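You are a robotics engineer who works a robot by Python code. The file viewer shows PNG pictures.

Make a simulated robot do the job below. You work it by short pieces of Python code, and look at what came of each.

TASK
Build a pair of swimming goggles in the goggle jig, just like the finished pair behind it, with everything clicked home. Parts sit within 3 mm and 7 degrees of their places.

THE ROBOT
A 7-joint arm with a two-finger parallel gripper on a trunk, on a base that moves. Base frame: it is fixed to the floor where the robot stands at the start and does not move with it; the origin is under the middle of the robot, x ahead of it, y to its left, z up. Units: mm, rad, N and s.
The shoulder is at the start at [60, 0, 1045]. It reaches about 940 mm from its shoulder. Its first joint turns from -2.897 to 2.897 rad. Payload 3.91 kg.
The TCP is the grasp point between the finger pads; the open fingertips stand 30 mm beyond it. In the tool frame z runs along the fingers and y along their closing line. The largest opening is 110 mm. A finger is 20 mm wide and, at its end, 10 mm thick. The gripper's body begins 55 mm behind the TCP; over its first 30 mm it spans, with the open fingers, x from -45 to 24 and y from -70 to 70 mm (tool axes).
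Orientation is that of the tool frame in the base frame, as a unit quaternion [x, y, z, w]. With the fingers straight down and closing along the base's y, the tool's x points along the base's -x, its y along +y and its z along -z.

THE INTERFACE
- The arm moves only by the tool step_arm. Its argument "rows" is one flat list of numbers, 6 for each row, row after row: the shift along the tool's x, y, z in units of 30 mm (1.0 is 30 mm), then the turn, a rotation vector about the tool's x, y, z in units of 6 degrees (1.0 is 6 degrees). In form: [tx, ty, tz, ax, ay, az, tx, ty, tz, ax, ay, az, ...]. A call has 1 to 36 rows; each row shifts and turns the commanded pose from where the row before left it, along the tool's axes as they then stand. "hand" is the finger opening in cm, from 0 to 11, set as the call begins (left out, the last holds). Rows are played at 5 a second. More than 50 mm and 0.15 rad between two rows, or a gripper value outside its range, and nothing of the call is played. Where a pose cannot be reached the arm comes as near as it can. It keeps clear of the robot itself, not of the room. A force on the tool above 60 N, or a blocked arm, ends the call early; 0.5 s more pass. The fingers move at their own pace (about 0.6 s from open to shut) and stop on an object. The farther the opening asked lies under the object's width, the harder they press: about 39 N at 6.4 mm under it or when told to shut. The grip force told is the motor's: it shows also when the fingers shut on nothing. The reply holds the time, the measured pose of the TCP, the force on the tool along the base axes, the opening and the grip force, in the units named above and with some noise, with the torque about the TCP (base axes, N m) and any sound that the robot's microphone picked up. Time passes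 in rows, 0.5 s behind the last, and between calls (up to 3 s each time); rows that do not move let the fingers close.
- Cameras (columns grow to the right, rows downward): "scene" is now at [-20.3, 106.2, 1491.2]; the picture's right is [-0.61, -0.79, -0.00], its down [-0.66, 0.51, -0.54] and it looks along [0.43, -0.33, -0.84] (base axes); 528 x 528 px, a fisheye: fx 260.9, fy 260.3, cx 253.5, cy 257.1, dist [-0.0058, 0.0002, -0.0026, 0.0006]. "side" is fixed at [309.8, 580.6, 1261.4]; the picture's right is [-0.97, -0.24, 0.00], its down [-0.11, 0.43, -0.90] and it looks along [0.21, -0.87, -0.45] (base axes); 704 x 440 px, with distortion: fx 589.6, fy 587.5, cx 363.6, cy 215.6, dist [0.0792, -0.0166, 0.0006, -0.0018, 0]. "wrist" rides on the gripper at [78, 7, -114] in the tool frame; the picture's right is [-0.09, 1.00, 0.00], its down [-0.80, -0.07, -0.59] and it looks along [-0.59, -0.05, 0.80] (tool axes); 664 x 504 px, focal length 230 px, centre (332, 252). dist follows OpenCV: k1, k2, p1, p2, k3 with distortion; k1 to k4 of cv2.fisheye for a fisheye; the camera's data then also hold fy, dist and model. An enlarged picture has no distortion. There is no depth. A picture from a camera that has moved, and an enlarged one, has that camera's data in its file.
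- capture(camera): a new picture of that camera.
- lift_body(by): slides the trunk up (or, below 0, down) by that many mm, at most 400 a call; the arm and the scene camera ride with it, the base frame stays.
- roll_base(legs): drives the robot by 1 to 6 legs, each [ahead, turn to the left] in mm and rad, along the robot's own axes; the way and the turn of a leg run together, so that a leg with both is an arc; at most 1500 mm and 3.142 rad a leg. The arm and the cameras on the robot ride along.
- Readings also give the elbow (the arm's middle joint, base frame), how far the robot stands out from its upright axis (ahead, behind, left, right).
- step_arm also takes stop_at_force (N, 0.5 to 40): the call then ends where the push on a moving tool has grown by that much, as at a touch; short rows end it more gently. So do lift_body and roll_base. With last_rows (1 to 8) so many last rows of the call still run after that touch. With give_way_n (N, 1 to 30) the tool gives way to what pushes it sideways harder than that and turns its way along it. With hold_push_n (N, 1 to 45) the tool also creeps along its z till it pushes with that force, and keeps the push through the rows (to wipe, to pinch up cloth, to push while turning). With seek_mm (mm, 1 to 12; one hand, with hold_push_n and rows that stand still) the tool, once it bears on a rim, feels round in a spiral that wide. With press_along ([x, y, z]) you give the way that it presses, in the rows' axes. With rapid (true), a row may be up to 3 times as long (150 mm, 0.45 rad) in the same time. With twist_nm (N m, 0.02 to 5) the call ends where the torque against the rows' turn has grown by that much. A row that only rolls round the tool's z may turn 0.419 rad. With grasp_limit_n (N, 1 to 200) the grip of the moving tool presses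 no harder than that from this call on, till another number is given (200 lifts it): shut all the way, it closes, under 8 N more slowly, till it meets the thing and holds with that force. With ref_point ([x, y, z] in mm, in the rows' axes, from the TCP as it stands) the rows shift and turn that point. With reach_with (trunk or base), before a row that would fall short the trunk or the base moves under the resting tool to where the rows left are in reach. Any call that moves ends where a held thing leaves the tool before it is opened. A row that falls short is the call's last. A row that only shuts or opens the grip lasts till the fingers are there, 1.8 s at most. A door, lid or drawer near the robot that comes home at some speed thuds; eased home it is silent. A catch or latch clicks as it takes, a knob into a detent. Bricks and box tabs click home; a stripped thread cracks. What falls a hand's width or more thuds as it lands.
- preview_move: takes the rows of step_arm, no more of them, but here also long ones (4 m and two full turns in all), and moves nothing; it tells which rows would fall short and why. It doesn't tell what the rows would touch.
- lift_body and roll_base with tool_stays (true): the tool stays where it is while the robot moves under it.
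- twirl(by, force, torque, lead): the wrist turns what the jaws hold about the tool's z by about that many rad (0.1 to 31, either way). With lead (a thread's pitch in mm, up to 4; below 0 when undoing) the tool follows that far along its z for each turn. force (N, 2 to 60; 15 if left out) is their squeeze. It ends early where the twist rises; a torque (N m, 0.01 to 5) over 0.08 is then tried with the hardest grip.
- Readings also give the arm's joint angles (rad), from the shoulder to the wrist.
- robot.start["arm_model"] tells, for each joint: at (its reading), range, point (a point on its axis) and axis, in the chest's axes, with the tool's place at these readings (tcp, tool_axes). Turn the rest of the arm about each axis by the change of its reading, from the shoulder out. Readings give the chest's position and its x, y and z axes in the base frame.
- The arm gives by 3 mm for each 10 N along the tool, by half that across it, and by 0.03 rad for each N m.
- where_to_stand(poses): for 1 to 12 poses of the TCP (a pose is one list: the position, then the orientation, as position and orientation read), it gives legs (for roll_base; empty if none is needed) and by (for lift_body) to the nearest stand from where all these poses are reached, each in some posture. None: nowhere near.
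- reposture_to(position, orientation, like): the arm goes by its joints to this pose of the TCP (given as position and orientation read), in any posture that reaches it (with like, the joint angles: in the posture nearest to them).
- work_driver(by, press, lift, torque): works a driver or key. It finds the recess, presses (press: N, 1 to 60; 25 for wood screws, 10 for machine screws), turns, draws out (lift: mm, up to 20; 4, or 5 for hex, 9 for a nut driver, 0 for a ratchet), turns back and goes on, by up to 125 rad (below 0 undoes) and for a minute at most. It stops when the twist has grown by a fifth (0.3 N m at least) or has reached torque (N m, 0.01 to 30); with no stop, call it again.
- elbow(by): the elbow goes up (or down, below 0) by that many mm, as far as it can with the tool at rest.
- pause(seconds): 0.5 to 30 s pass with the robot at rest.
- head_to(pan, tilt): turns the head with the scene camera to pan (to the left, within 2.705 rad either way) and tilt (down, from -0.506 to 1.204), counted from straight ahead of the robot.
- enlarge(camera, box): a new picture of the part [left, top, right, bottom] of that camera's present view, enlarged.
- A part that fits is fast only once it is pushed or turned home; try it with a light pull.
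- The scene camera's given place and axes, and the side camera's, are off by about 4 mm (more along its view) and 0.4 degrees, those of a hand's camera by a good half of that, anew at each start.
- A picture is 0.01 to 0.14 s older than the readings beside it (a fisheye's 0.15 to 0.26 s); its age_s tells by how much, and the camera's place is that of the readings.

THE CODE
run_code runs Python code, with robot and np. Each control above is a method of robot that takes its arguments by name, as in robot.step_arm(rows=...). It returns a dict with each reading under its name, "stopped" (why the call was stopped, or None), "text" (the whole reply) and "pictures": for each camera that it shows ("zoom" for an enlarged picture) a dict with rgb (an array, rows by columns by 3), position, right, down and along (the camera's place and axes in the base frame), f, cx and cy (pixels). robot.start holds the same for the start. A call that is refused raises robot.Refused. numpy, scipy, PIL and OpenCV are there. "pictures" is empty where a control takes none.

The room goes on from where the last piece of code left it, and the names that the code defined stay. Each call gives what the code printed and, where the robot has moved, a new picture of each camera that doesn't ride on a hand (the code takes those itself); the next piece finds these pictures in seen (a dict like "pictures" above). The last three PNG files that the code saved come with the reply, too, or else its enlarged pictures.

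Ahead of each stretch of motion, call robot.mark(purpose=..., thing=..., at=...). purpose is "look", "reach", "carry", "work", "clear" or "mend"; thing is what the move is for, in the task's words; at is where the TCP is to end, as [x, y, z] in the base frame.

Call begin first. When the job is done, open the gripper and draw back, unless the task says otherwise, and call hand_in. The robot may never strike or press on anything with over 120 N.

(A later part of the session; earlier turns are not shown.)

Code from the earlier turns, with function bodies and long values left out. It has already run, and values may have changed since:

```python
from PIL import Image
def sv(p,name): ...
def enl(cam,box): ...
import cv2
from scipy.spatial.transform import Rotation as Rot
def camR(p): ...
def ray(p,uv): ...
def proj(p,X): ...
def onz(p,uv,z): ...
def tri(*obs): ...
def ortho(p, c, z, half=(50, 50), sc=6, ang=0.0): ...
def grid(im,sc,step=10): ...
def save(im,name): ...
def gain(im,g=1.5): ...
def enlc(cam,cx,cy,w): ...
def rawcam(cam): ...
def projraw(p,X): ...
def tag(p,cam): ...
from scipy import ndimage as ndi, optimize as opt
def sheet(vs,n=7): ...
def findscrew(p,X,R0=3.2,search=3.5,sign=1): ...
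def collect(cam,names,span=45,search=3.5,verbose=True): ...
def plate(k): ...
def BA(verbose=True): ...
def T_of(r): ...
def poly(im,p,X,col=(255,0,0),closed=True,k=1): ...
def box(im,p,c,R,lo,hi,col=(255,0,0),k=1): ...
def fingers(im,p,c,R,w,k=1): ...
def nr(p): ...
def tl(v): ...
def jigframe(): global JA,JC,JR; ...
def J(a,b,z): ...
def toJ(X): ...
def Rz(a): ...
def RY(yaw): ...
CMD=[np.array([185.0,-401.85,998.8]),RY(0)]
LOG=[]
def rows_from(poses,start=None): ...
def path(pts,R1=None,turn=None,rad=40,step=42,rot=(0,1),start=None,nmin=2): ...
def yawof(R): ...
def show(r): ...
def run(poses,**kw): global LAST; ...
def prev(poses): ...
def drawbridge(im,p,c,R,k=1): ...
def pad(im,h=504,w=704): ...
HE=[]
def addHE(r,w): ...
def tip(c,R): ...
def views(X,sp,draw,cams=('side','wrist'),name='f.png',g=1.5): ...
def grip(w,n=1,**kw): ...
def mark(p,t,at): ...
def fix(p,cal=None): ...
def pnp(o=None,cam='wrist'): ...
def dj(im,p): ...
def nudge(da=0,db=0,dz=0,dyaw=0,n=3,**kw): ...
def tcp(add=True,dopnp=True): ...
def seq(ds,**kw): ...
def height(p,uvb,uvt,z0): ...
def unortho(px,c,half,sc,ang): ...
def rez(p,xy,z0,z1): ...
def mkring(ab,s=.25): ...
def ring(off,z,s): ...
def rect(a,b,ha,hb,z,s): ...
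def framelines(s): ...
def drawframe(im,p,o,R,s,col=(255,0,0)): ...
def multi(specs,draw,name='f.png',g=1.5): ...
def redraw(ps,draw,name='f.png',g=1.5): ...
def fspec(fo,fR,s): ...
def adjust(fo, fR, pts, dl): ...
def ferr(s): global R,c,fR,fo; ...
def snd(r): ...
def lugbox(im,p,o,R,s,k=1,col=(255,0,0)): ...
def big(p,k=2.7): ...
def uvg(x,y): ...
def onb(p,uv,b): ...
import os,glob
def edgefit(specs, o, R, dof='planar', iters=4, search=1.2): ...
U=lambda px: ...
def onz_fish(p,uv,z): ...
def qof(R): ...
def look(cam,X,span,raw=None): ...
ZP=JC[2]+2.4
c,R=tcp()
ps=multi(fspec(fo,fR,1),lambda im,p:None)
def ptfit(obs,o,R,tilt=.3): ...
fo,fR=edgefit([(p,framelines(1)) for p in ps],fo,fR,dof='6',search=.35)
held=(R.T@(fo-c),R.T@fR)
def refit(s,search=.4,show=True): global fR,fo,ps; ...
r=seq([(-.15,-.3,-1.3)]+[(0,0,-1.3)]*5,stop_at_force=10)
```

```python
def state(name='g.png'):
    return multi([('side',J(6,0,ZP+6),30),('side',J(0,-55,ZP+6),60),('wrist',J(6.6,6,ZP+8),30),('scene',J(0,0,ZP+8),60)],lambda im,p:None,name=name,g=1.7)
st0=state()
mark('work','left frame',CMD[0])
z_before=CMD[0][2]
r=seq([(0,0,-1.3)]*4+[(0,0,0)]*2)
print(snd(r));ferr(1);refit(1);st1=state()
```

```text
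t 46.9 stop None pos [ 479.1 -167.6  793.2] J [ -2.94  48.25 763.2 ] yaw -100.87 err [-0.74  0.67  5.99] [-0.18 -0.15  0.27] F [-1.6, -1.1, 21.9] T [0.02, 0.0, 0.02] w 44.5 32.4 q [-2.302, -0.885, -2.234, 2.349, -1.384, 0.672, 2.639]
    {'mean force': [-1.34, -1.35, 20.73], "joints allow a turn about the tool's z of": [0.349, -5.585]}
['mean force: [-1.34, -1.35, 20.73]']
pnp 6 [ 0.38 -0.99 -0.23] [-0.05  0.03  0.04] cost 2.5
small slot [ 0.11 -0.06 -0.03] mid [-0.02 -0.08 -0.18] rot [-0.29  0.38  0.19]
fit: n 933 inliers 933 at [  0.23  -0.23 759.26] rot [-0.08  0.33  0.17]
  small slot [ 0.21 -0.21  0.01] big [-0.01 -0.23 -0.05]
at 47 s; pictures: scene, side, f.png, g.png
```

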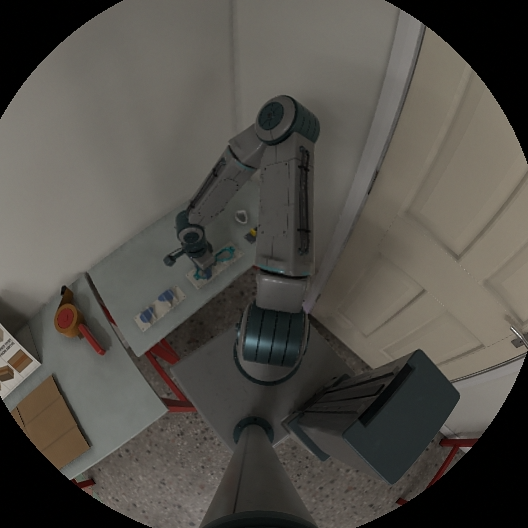

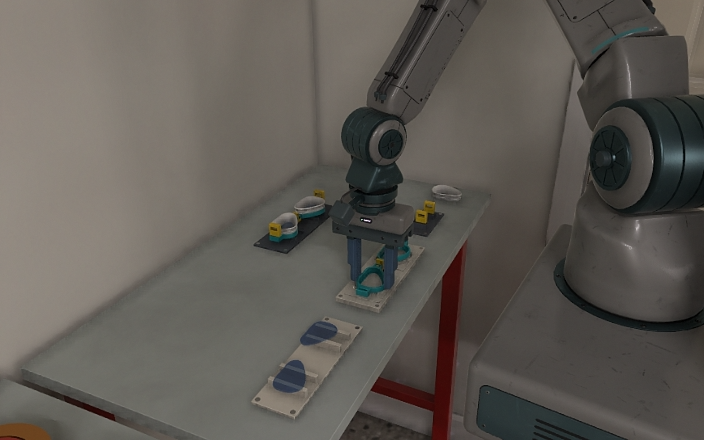

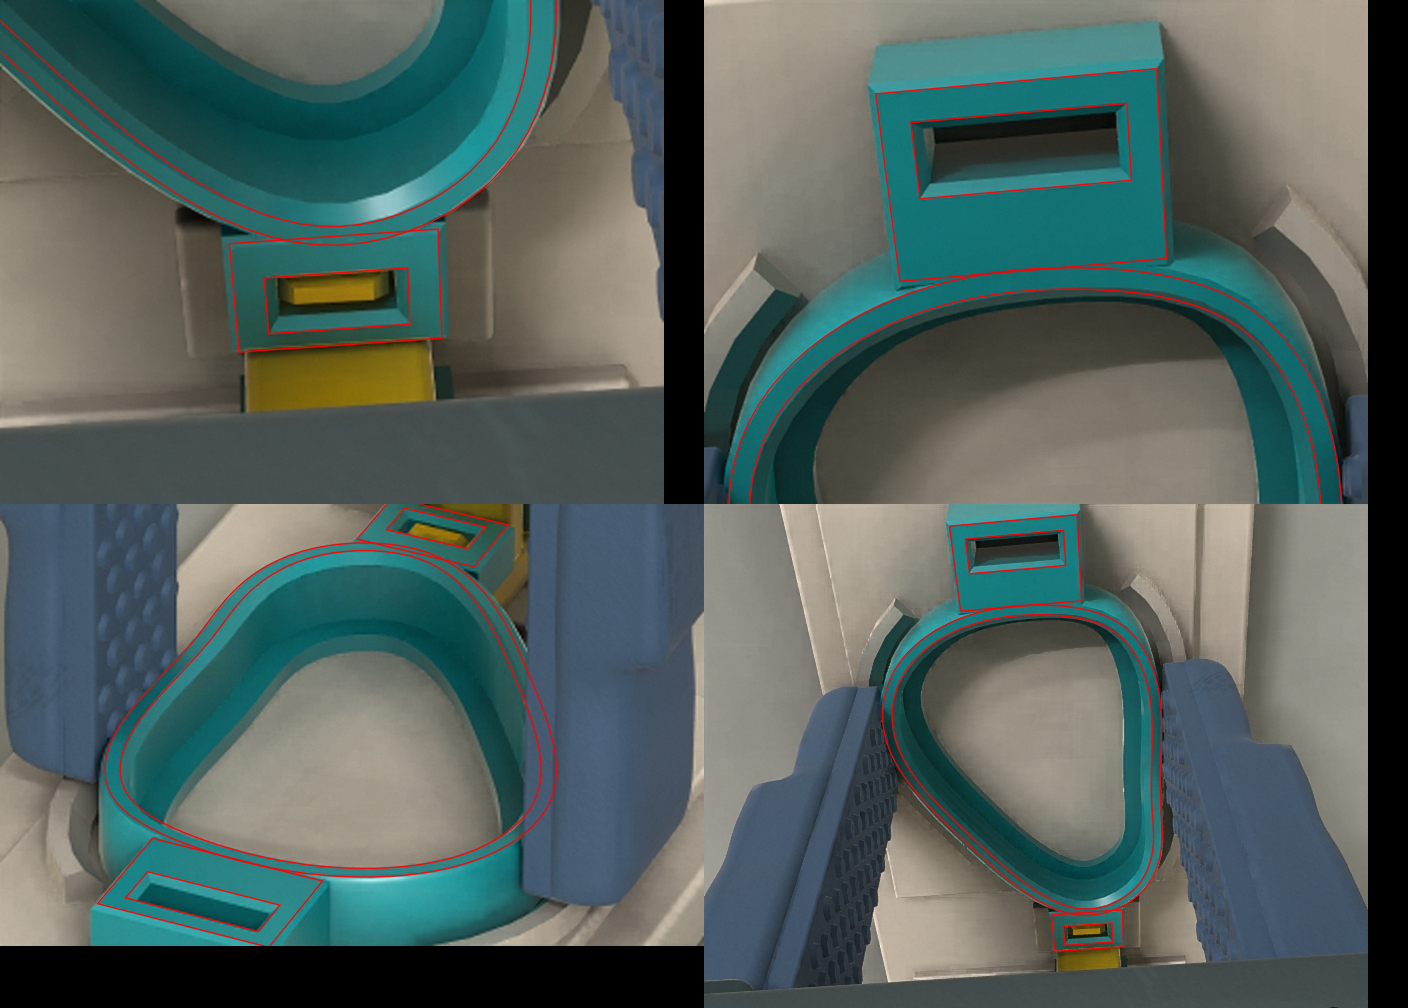

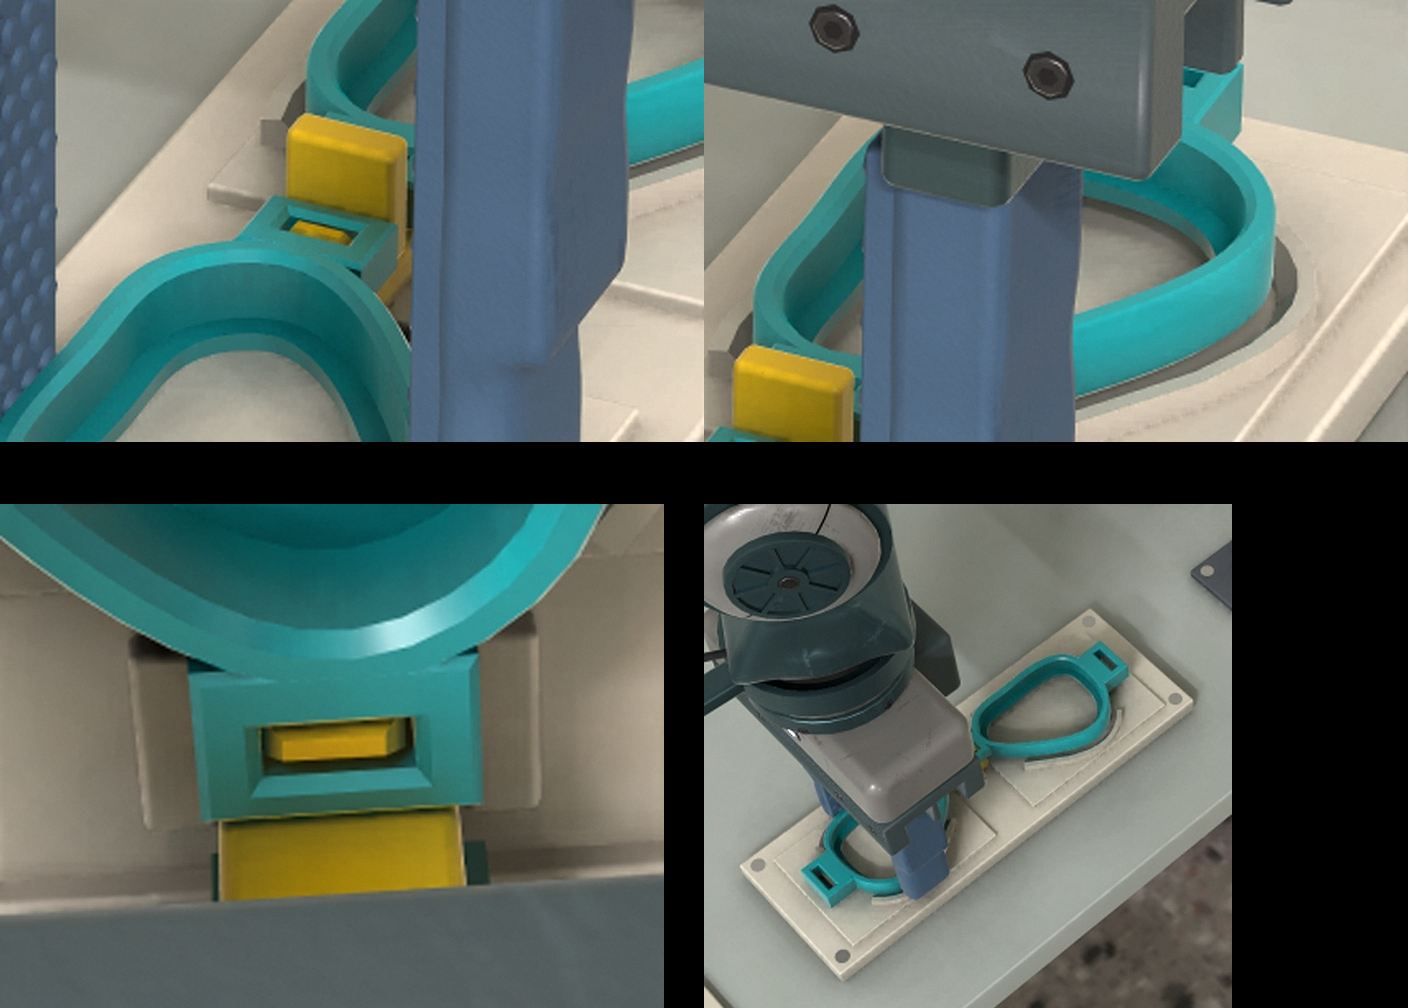

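```python
def fitright(z0,tilt):
    pnp(cam='scene')
    pa=look('side',J(0,-45,ZP+8),70);pb=look('scene',J(0,-35,ZP+6),70)
    best=None
    for dz in z0:
        for t in tilt:
            o,R_=edgefit([(pa,framelines(-1)),(pb,framelines(-1))],J(.4,0,ZP+dz),JR@Rot.from_euler('x',-t,degrees=True).as_matrix(),dof='6',search=.6)
    return pa,pb,o,R_
pa,pb,o_,R_=fitright([.8],[1.2,2.0])
r=seq([(0,0,2.5)]*3+[(0,0,1.3)]*2)
print(snd(r));ferr(1);refit(1);st2=state()
```

```text
pnp 10 [ 0.15  0.19 -0.01] [-0.01  0.02  0.01] cost 3.1
fit: n 316 inliers 263 at [  0.43   0.44 761.  ] rot [-0.47 -0.79  0.02]
fit: n 477 inliers 417 at [  0.64  -0.4  759.91] rot [-2.53 -1.49 -0.09]
t 48.4 stop None pos [ 480.3 -168.   797.6] J [ -1.69  48.09 767.6 ] yaw -101.03 err [0.46 0.27 0.29] [0.02 0.16 0.11] F [-0.7, 0.3, -0.6] T [0.03, 0.0, 0.0] w 44.5 32.6 q [-2.293, -0.878, -2.224, 2.351, -1.367, 0.675, 2.625]
    {"joints allow a turn about the tool's z of": [0.524, -5.585]}
[]
pnp 6 [ 0.49 -2.31  0.51] [-0.02  0.   -0.06] cost 5.3
small slot [-0.08 -0.23  2.33] mid [-0.16 -0.25  2.26] rot [-0.21  0.58  0.11]
fit: n 981 inliers 981 at [ -0.02  -0.47 761.61] rot [0.01 0.62 0.1 ]
  small slot [-0.03 -0.46  2.34] big [-0.15 -0.47  2.42]
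at 48 s; pictures: scene, side, f.png, g.png
```

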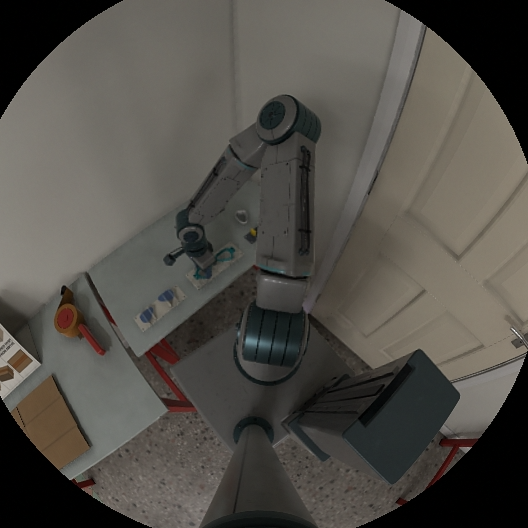

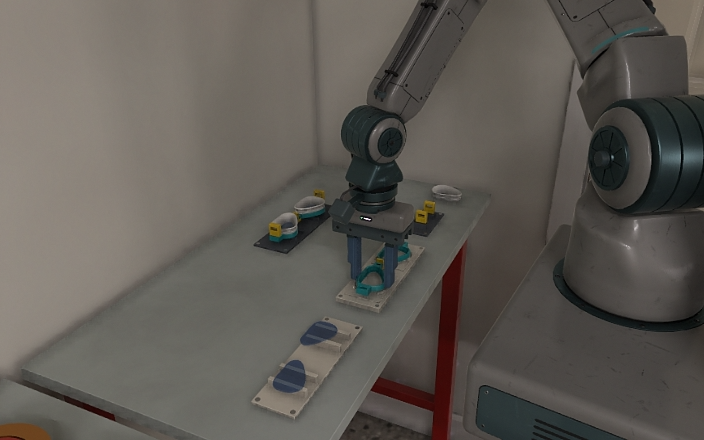

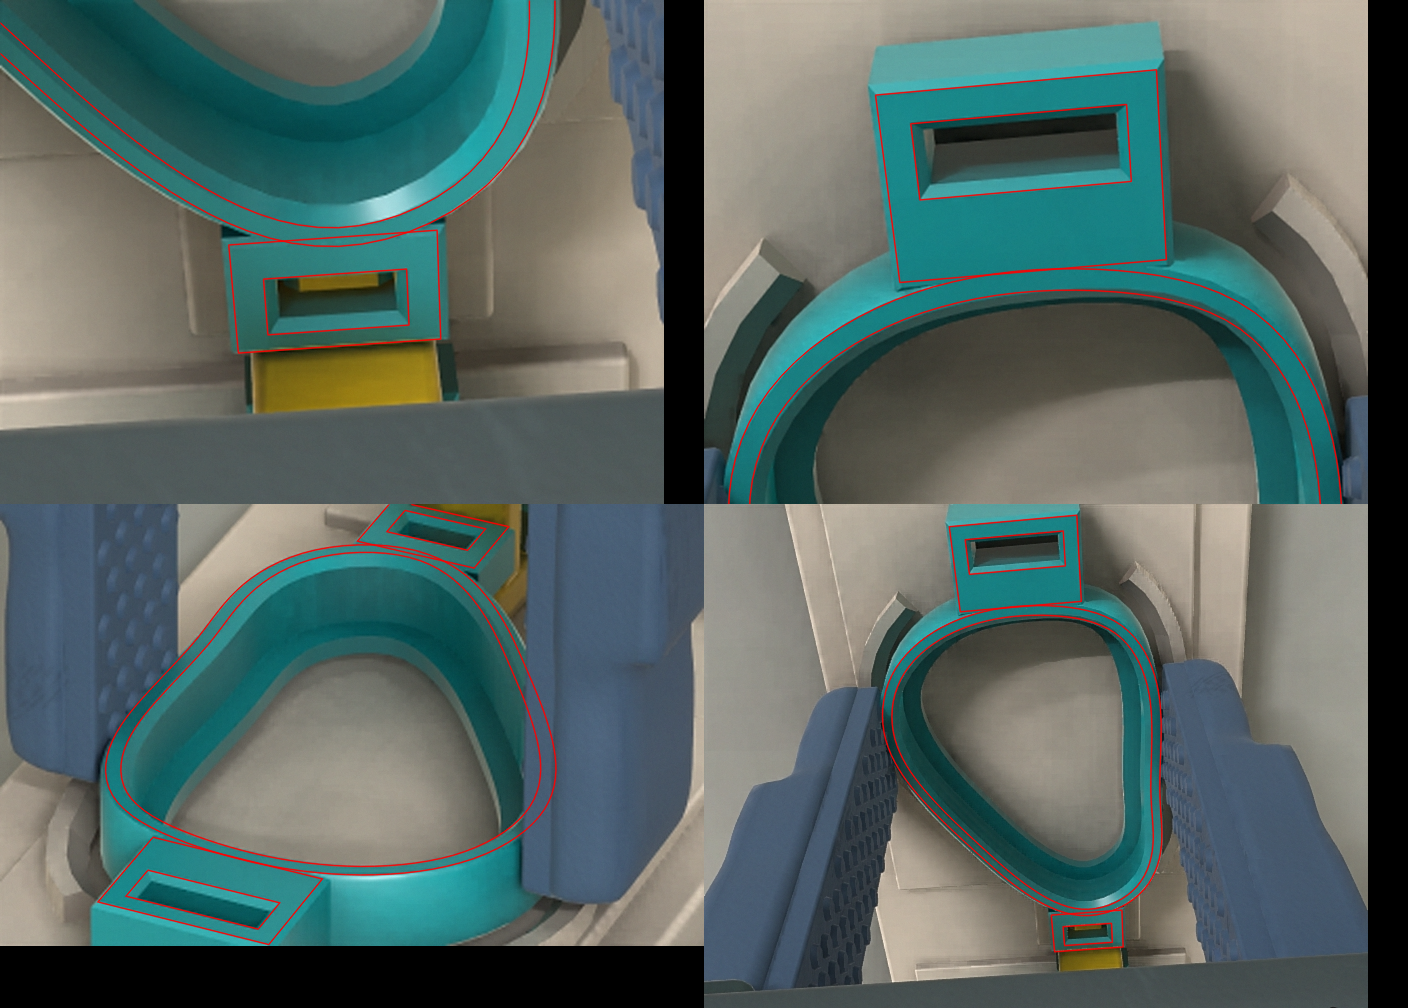

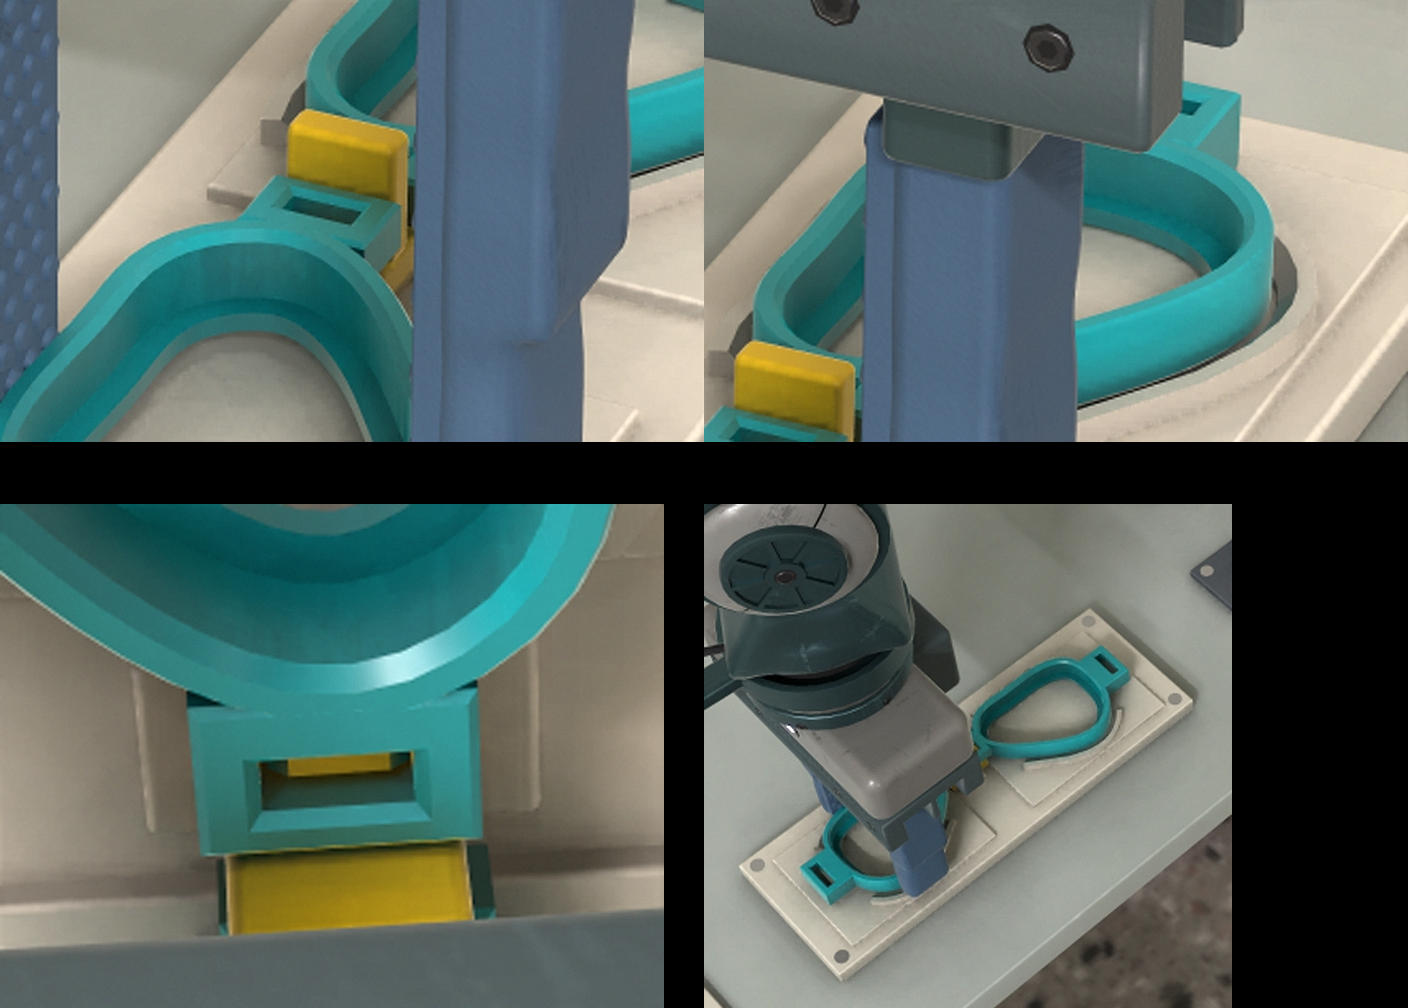

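```python
r=seq([(0.1,0.1,1.0)]*2)
print(snd(r));ferr(1);refit(1);st3=state()
def cmp(sts,i,crop,k=2.2): return np.hstack([cv2.resize(gain(s[i]['rgb'],1.7)[crop[1]:crop[3],crop[0]:crop[2]],None,fx=k,fy=k,interpolation=cv2.INTER_CUBIC) for s in sts])
save(cmp([st0,st1,st2,st3],0,(230,40,430,340),1.9),'f.png')
```

```text
t 49.0 stop None pos [ 480.1 -168.2  799.2] J [ -1.84  47.86 769.2 ] yaw -101.03 err [ 0.03 -0.08 -0.11] [0.02 0.16 0.11] F [0.4, -0.3, -0.1] T [0.02, 0.0, 0.02] w 44.5 32.8 q [-2.292, -0.876, -2.22, 2.351, -1.36, 0.677, 2.621]
    {"joints allow a turn about the tool's z of": [0.524, -5.585]}
[]
pnp 4 [ 0.72 -2.71  0.51] [-0.01 -0.09  0.03] cost 6.5
small slot [0.64 0.34 4.13] mid [0.54 0.33 4.07] rot [-0.18  0.54  0.14]
fit: n 956 inliers 956 at [  0.73   0.07 763.48] rot [0.01 0.49 0.14]
  small slot [0.71 0.09 4.22] big [0.53 0.07 4.29]
at 49 s; pictures: scene, side, g.png, f.png
```

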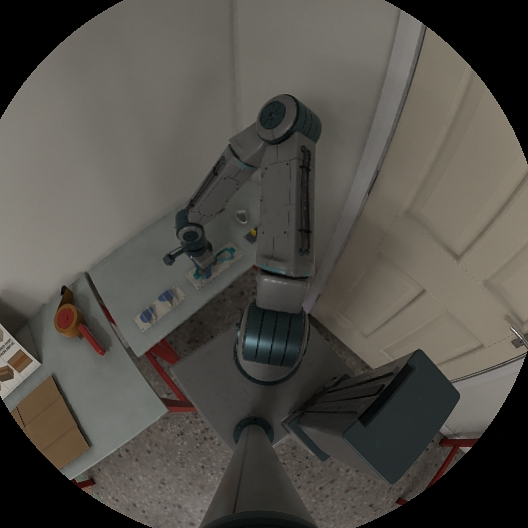

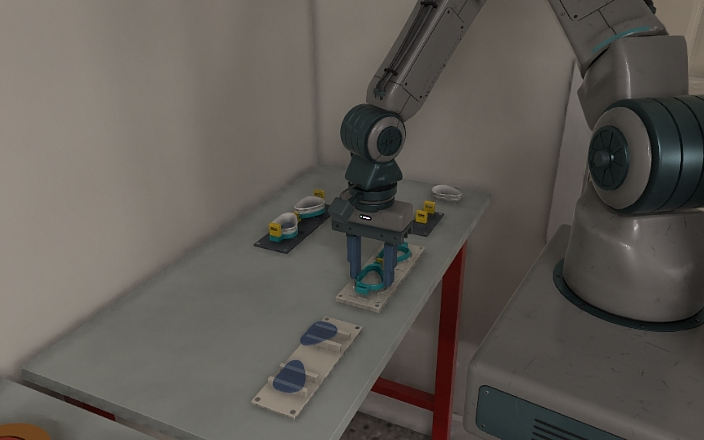

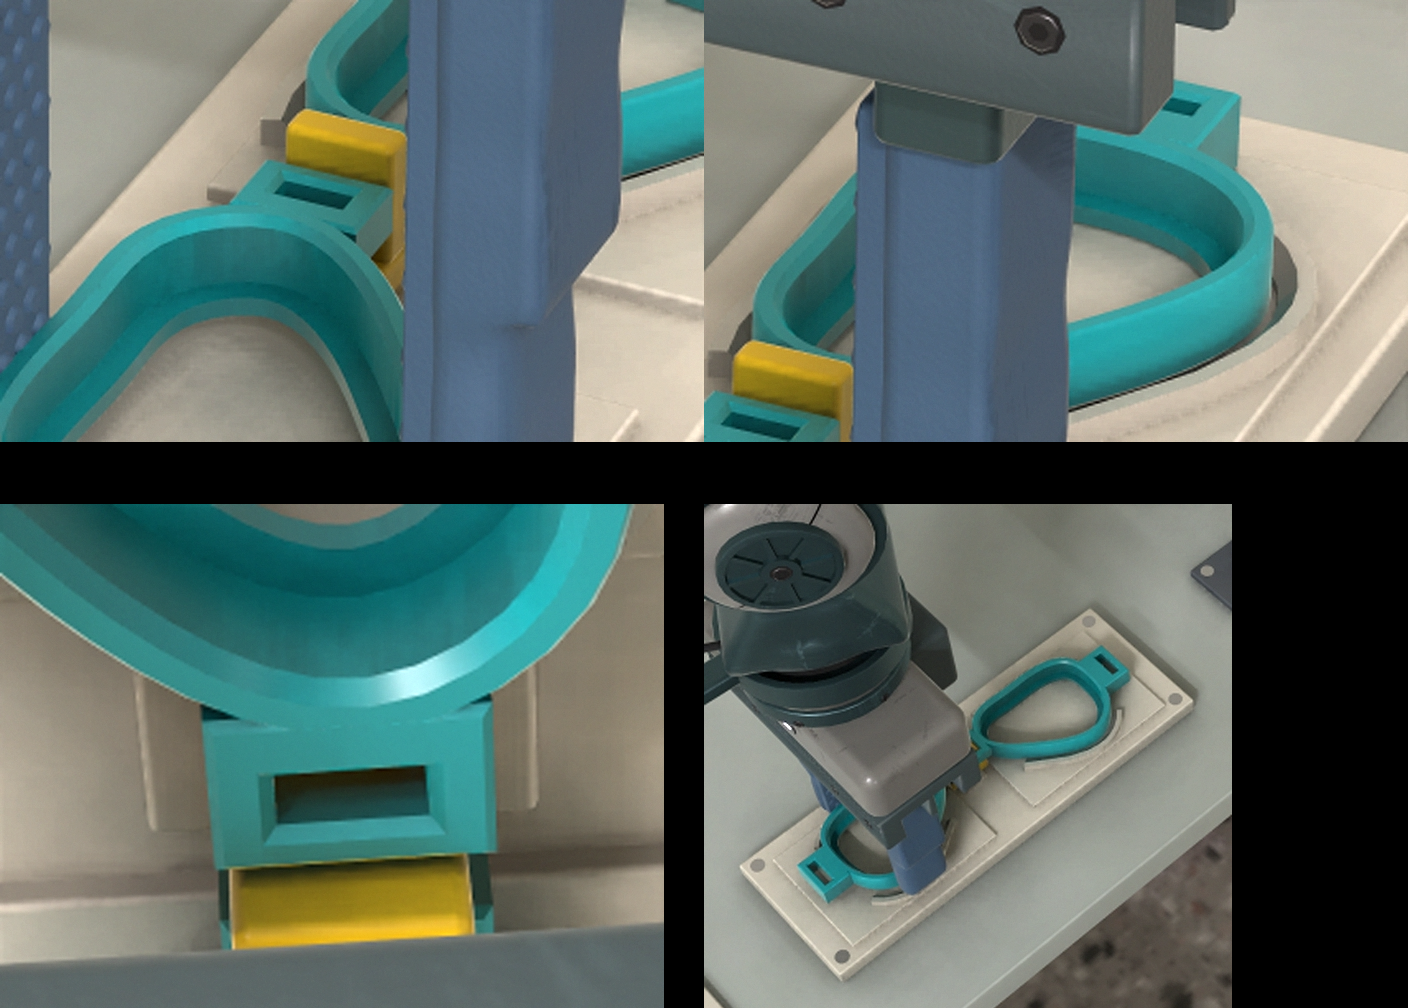

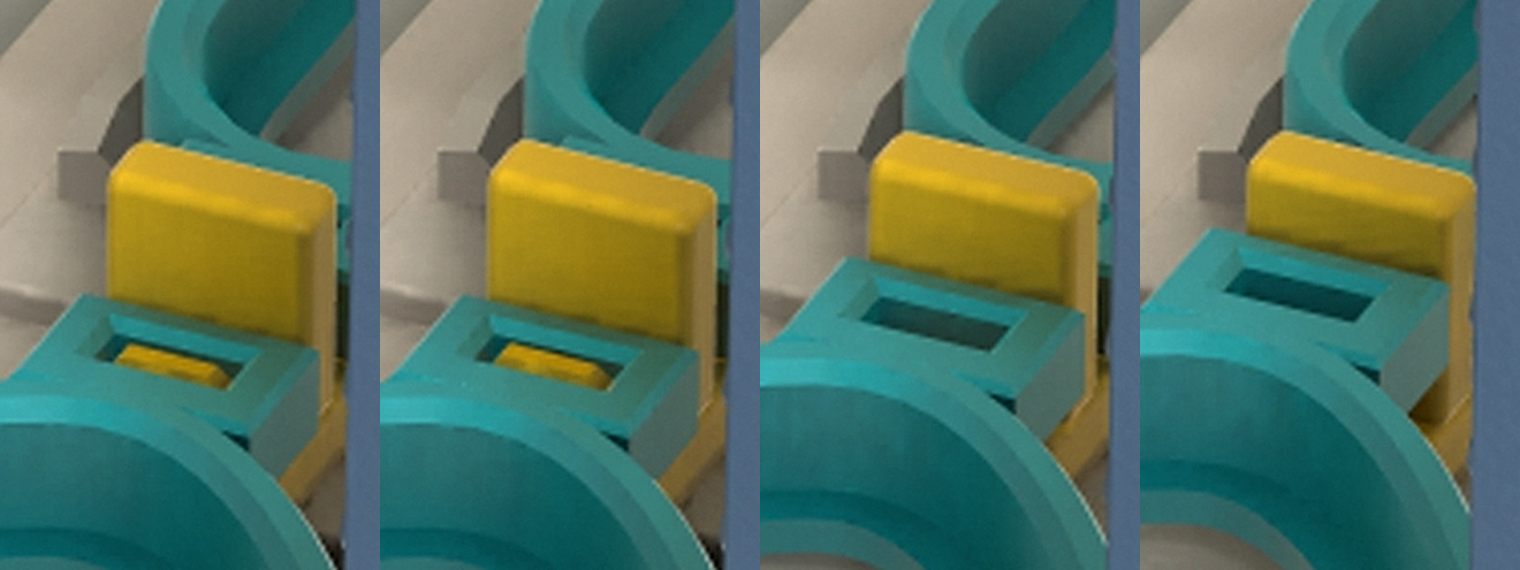

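```python
ims=[]
for s_ in (st0,st1,st2,st3):
    im=big(s_[0],2.4).copy();box(im,s_[0],J(6.9,0,756.7),JR,(-5.7,-2.5,5),(5.7,2.5,18.5),(0,0,255),2.4)
    for L in framelines(-1)[:2]: poly(im,s_[0],L@JR.T+J(.3,0,ZP),k=2.4)
    ims.append(im[0:760,670:1060])
save(np.hstack(ims),'f.png')
pnp(cam='scene');pb=look('scene',J(0,-35,ZP+6),70)
for dz,t in ((1.2,.8),(.6,.4),(1.8,1.2)):
    o_,R_=edgefit([(st3[0],framelines(-1)[:2]),(st3[1],framelines(-1)),(pb,framelines(-1))],J(.3,-.2,ZP+dz),JR@Rot.from_euler('x',t,degrees=True).as_matrix(),dof='6',search=.5)
```

```text
pnp 10 [-0.05  0.16 -0.07] [-0.    0.01  0.01] cost 1.7
fit: n 589 inliers 572 at [  0.69  -0.57 759.97] rot [ 0.6  -0.61  0.05]
fit: n 578 inliers 565 at [  0.71  -0.56 759.97] rot [ 0.58 -0.58  0.03]
fit: n 596 inliers 578 at [  0.72  -0.6  759.97] rot [ 0.6  -0.62  0.04]
at 49 s; pictures: f.png
```

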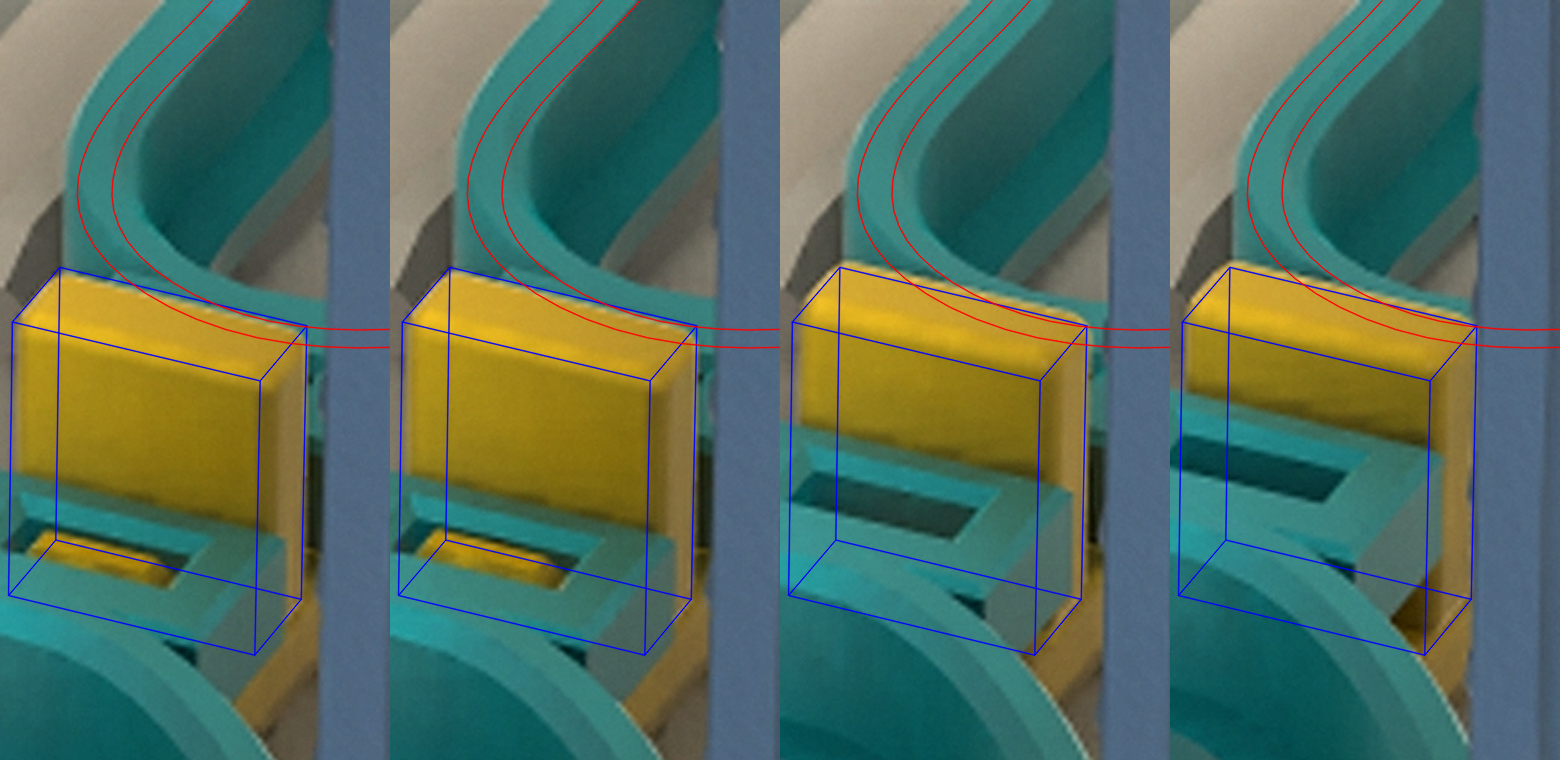

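```python
ZPo=JC[2]+1.8
def findold(p,reg,thr=5):
    ref=p['rgb'].astype(float);out=[]
    for fn in sorted(glob.glob('pics/*_zoom.png'),key=lambda s:int(s[5:].split('_')[0])):
        im=Image.open(fn)
        if im.size!=(704,442): continue
        a=np.array(im.convert('RGB'));e=np.abs(a[reg]-ref[reg]).mean()
        if e<thr: out.append((fn,round(e,1),a))
    return out
p1=look('side',J(22,-36,ZPo+4),28)
h=findold(p1,np.s_[250:442,0:260],7);print([x[:2] for x in h])
ims=[]
for fn,e,a in h[:1]:
    im=cv2.resize(gain(a,1.7),None,fx=4,fy=4,interpolation=cv2.INTER_CUBIC).copy();drawbridge(im,p1,J(6.6,0,756.61),JR,k=4);ims.append(im[1000:,1000:1950])
save(np.hstack(ims),'g.png')
```

```text
[('pics/747_zoom.png', np.float64(0.0))]
at 49 s; pictures: g.png
```

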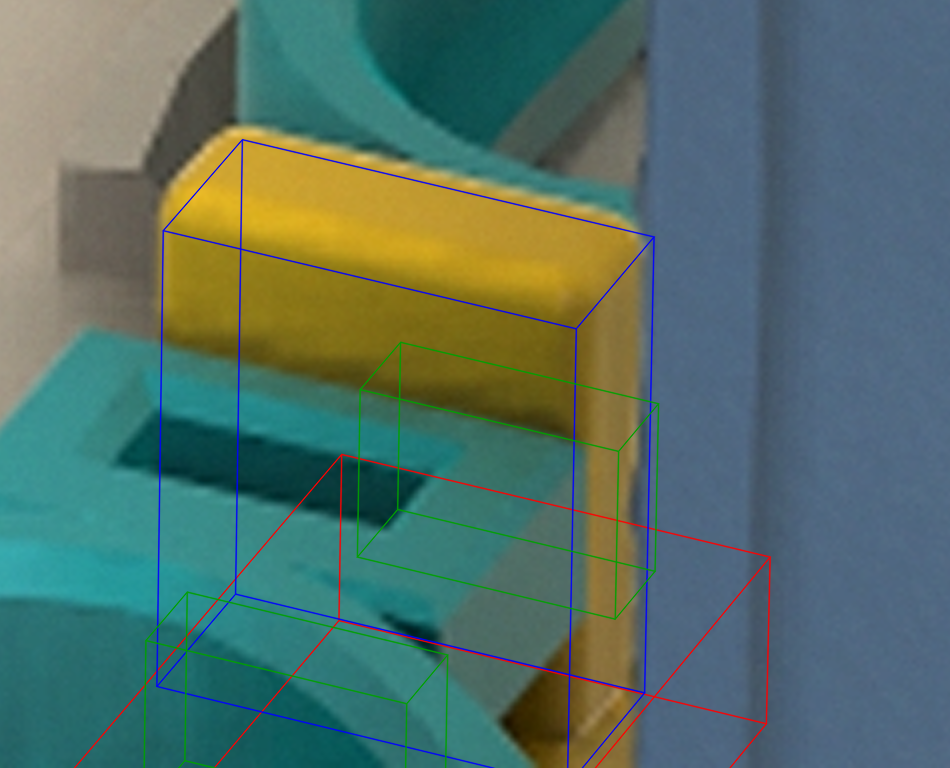

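```python
ref=ndi.gaussian_gradient_magnitude(p1['rgb'][330:442,40:270].astype(float).mean(2),1.5);res=[]
for fn in glob.glob('pics/*_zoom.png'):
    n=int(fn[5:].split('_')[0])
    if not 320<n<382: continue
    im=Image.open(fn)
    if im.size!=(704,442): continue
    a=np.array(im.convert('RGB'));gm=ndi.gaussian_gradient_magnitude(a[330:442,40:270].astype(float).mean(2),1.5)
    res.append((np.corrcoef(gm.ravel(),ref.ravel())[0,1],n,a))
res.sort(key=lambda x:-x[0]);print([(round(x[0],2),x[1]) for x in res])
a=res[0][2];im=cv2.resize(gain(a,1.7),None,fx=4,fy=4,interpolation=cv2.INTER_CUBIC).copy();drawbridge(im,p1,J(6.6,0,756.61),JR,k=4);save(im[1000:,1000:1950],'g.png')
```

```text
[(np.float64(0.44), 361), (np.float64(0.03), 359), (np.float64(0.02), 381), (np.float64(-0.06), 354), (np.float64(-0.07), 332)]
at 49 s; pictures: g.png
```

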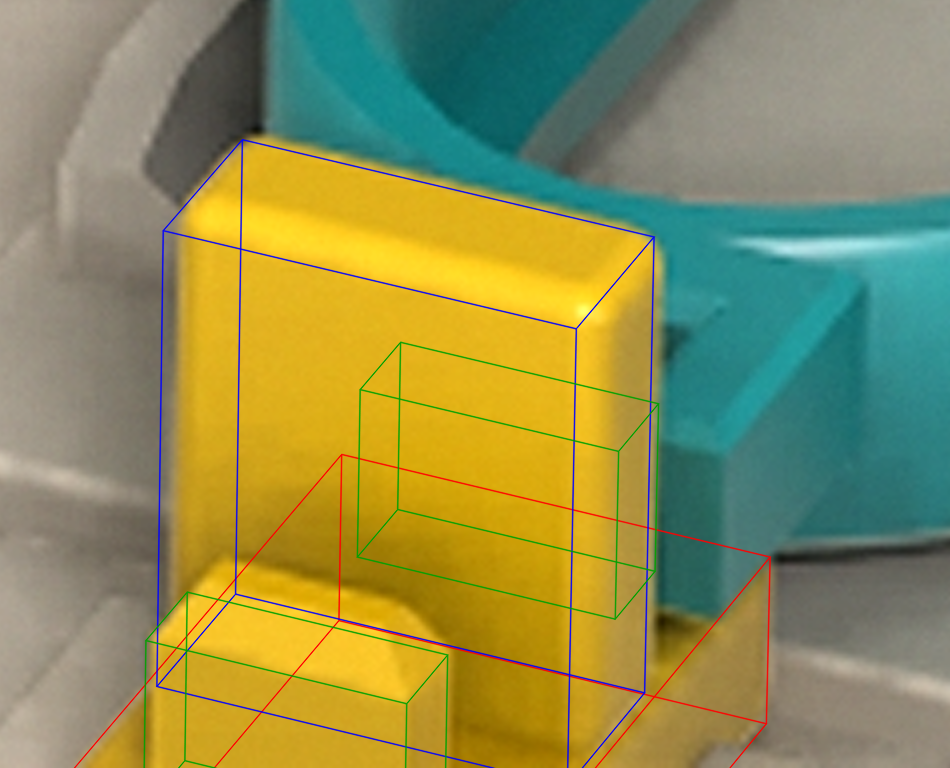

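```python
print(held[0],[toJ(c+R@np.array([x,y,30.]))[2]-toJ(fo+fR@[0,46,0])[2] for x in(-10,10) for y in(-25,25)])
print(np.mean([h[0] for h in HE],0),np.std([h[0] for h in HE],0),len(HE))
print(np.mean([h[0] for h in HE[:11]],0))
for L in LOG: 
    if 'sound' in L['text'] or 'click' in L['text']: print(L['text'])
im=big(st1[0],1).copy()
p=look('side',J(24,50,ZP+5),30);q=look('side',J(-26,52,ZP+5),30)
redraw([p,q],lambda im,p:fingers(im,p,c,R,45.5),name='g.png',g=1.8)
```

```text
[-48.42   1.64  33.89] [np.float64(3.880360876484474), np.float64(3.8259075377561658), np.float64(3.895038300798319), np.float64(3.840584962070011)]
[  0.08  -4.44 137.61] [0.8  0.94 0.76] 23
[  0.46  -4.08 137.43]
at 49 s; pictures: g.png
```

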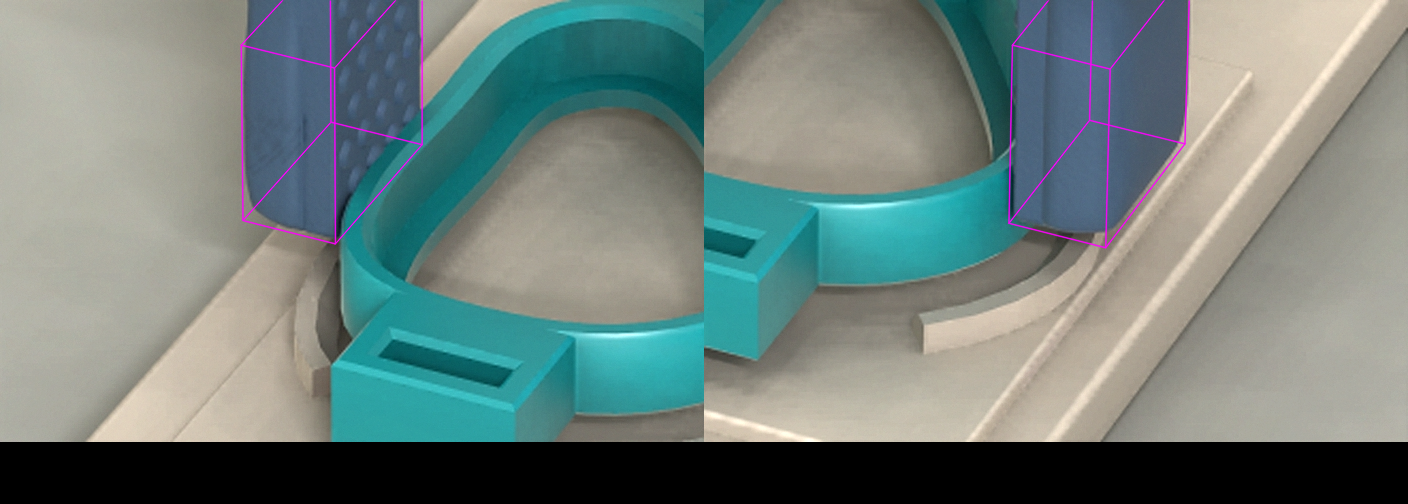

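```python
mark('work','left frame',CMD[0]-[0,0,4])
r=seq([(0,0,2),(0,0,2),(0,0,0),(-.1,0,-1.5),(0,0,-1.5),(0,0,-1.5),(0,0,-1.5),(0,0,-1.4),(0,0,-1.0)],stop_at_force=10)
print(snd(r));ferr(1);refit(1);st4=state()
```

```text
t 51.1 stop None pos [ 479.3 -168.4  796. ] J [ -2.59  47.51 766.  ] yaw -101.03 err [-0.67 -0.3   1.09] [0.02 0.16 0.11] F [-0.2, 0.3, 1.2] T [0.05, -0.01, -0.02] w 44.5 33.1 q [-2.297, -0.883, -2.227, 2.349, -1.374, 0.675, 2.628]
    {"joints allow a turn about the tool's z of": [0.524, -5.585]}
[]
pnp 6 [ 0.45 -1.13  0.27] [ 0.   -0.03  0.01] cost 3.0
small slot [ 0.34 -0.1   1.63] mid [ 0.23 -0.12  1.56] rot [-0.21  0.58  0.15]
fit: n 936 inliers 936 at [  0.43  -0.43 760.83] rot [-0.04  0.45  0.12]
  small slot [ 0.42 -0.42  1.56] big [ 0.26 -0.43  1.57]
at 51 s; pictures: scene, side, f.png, g.png
```

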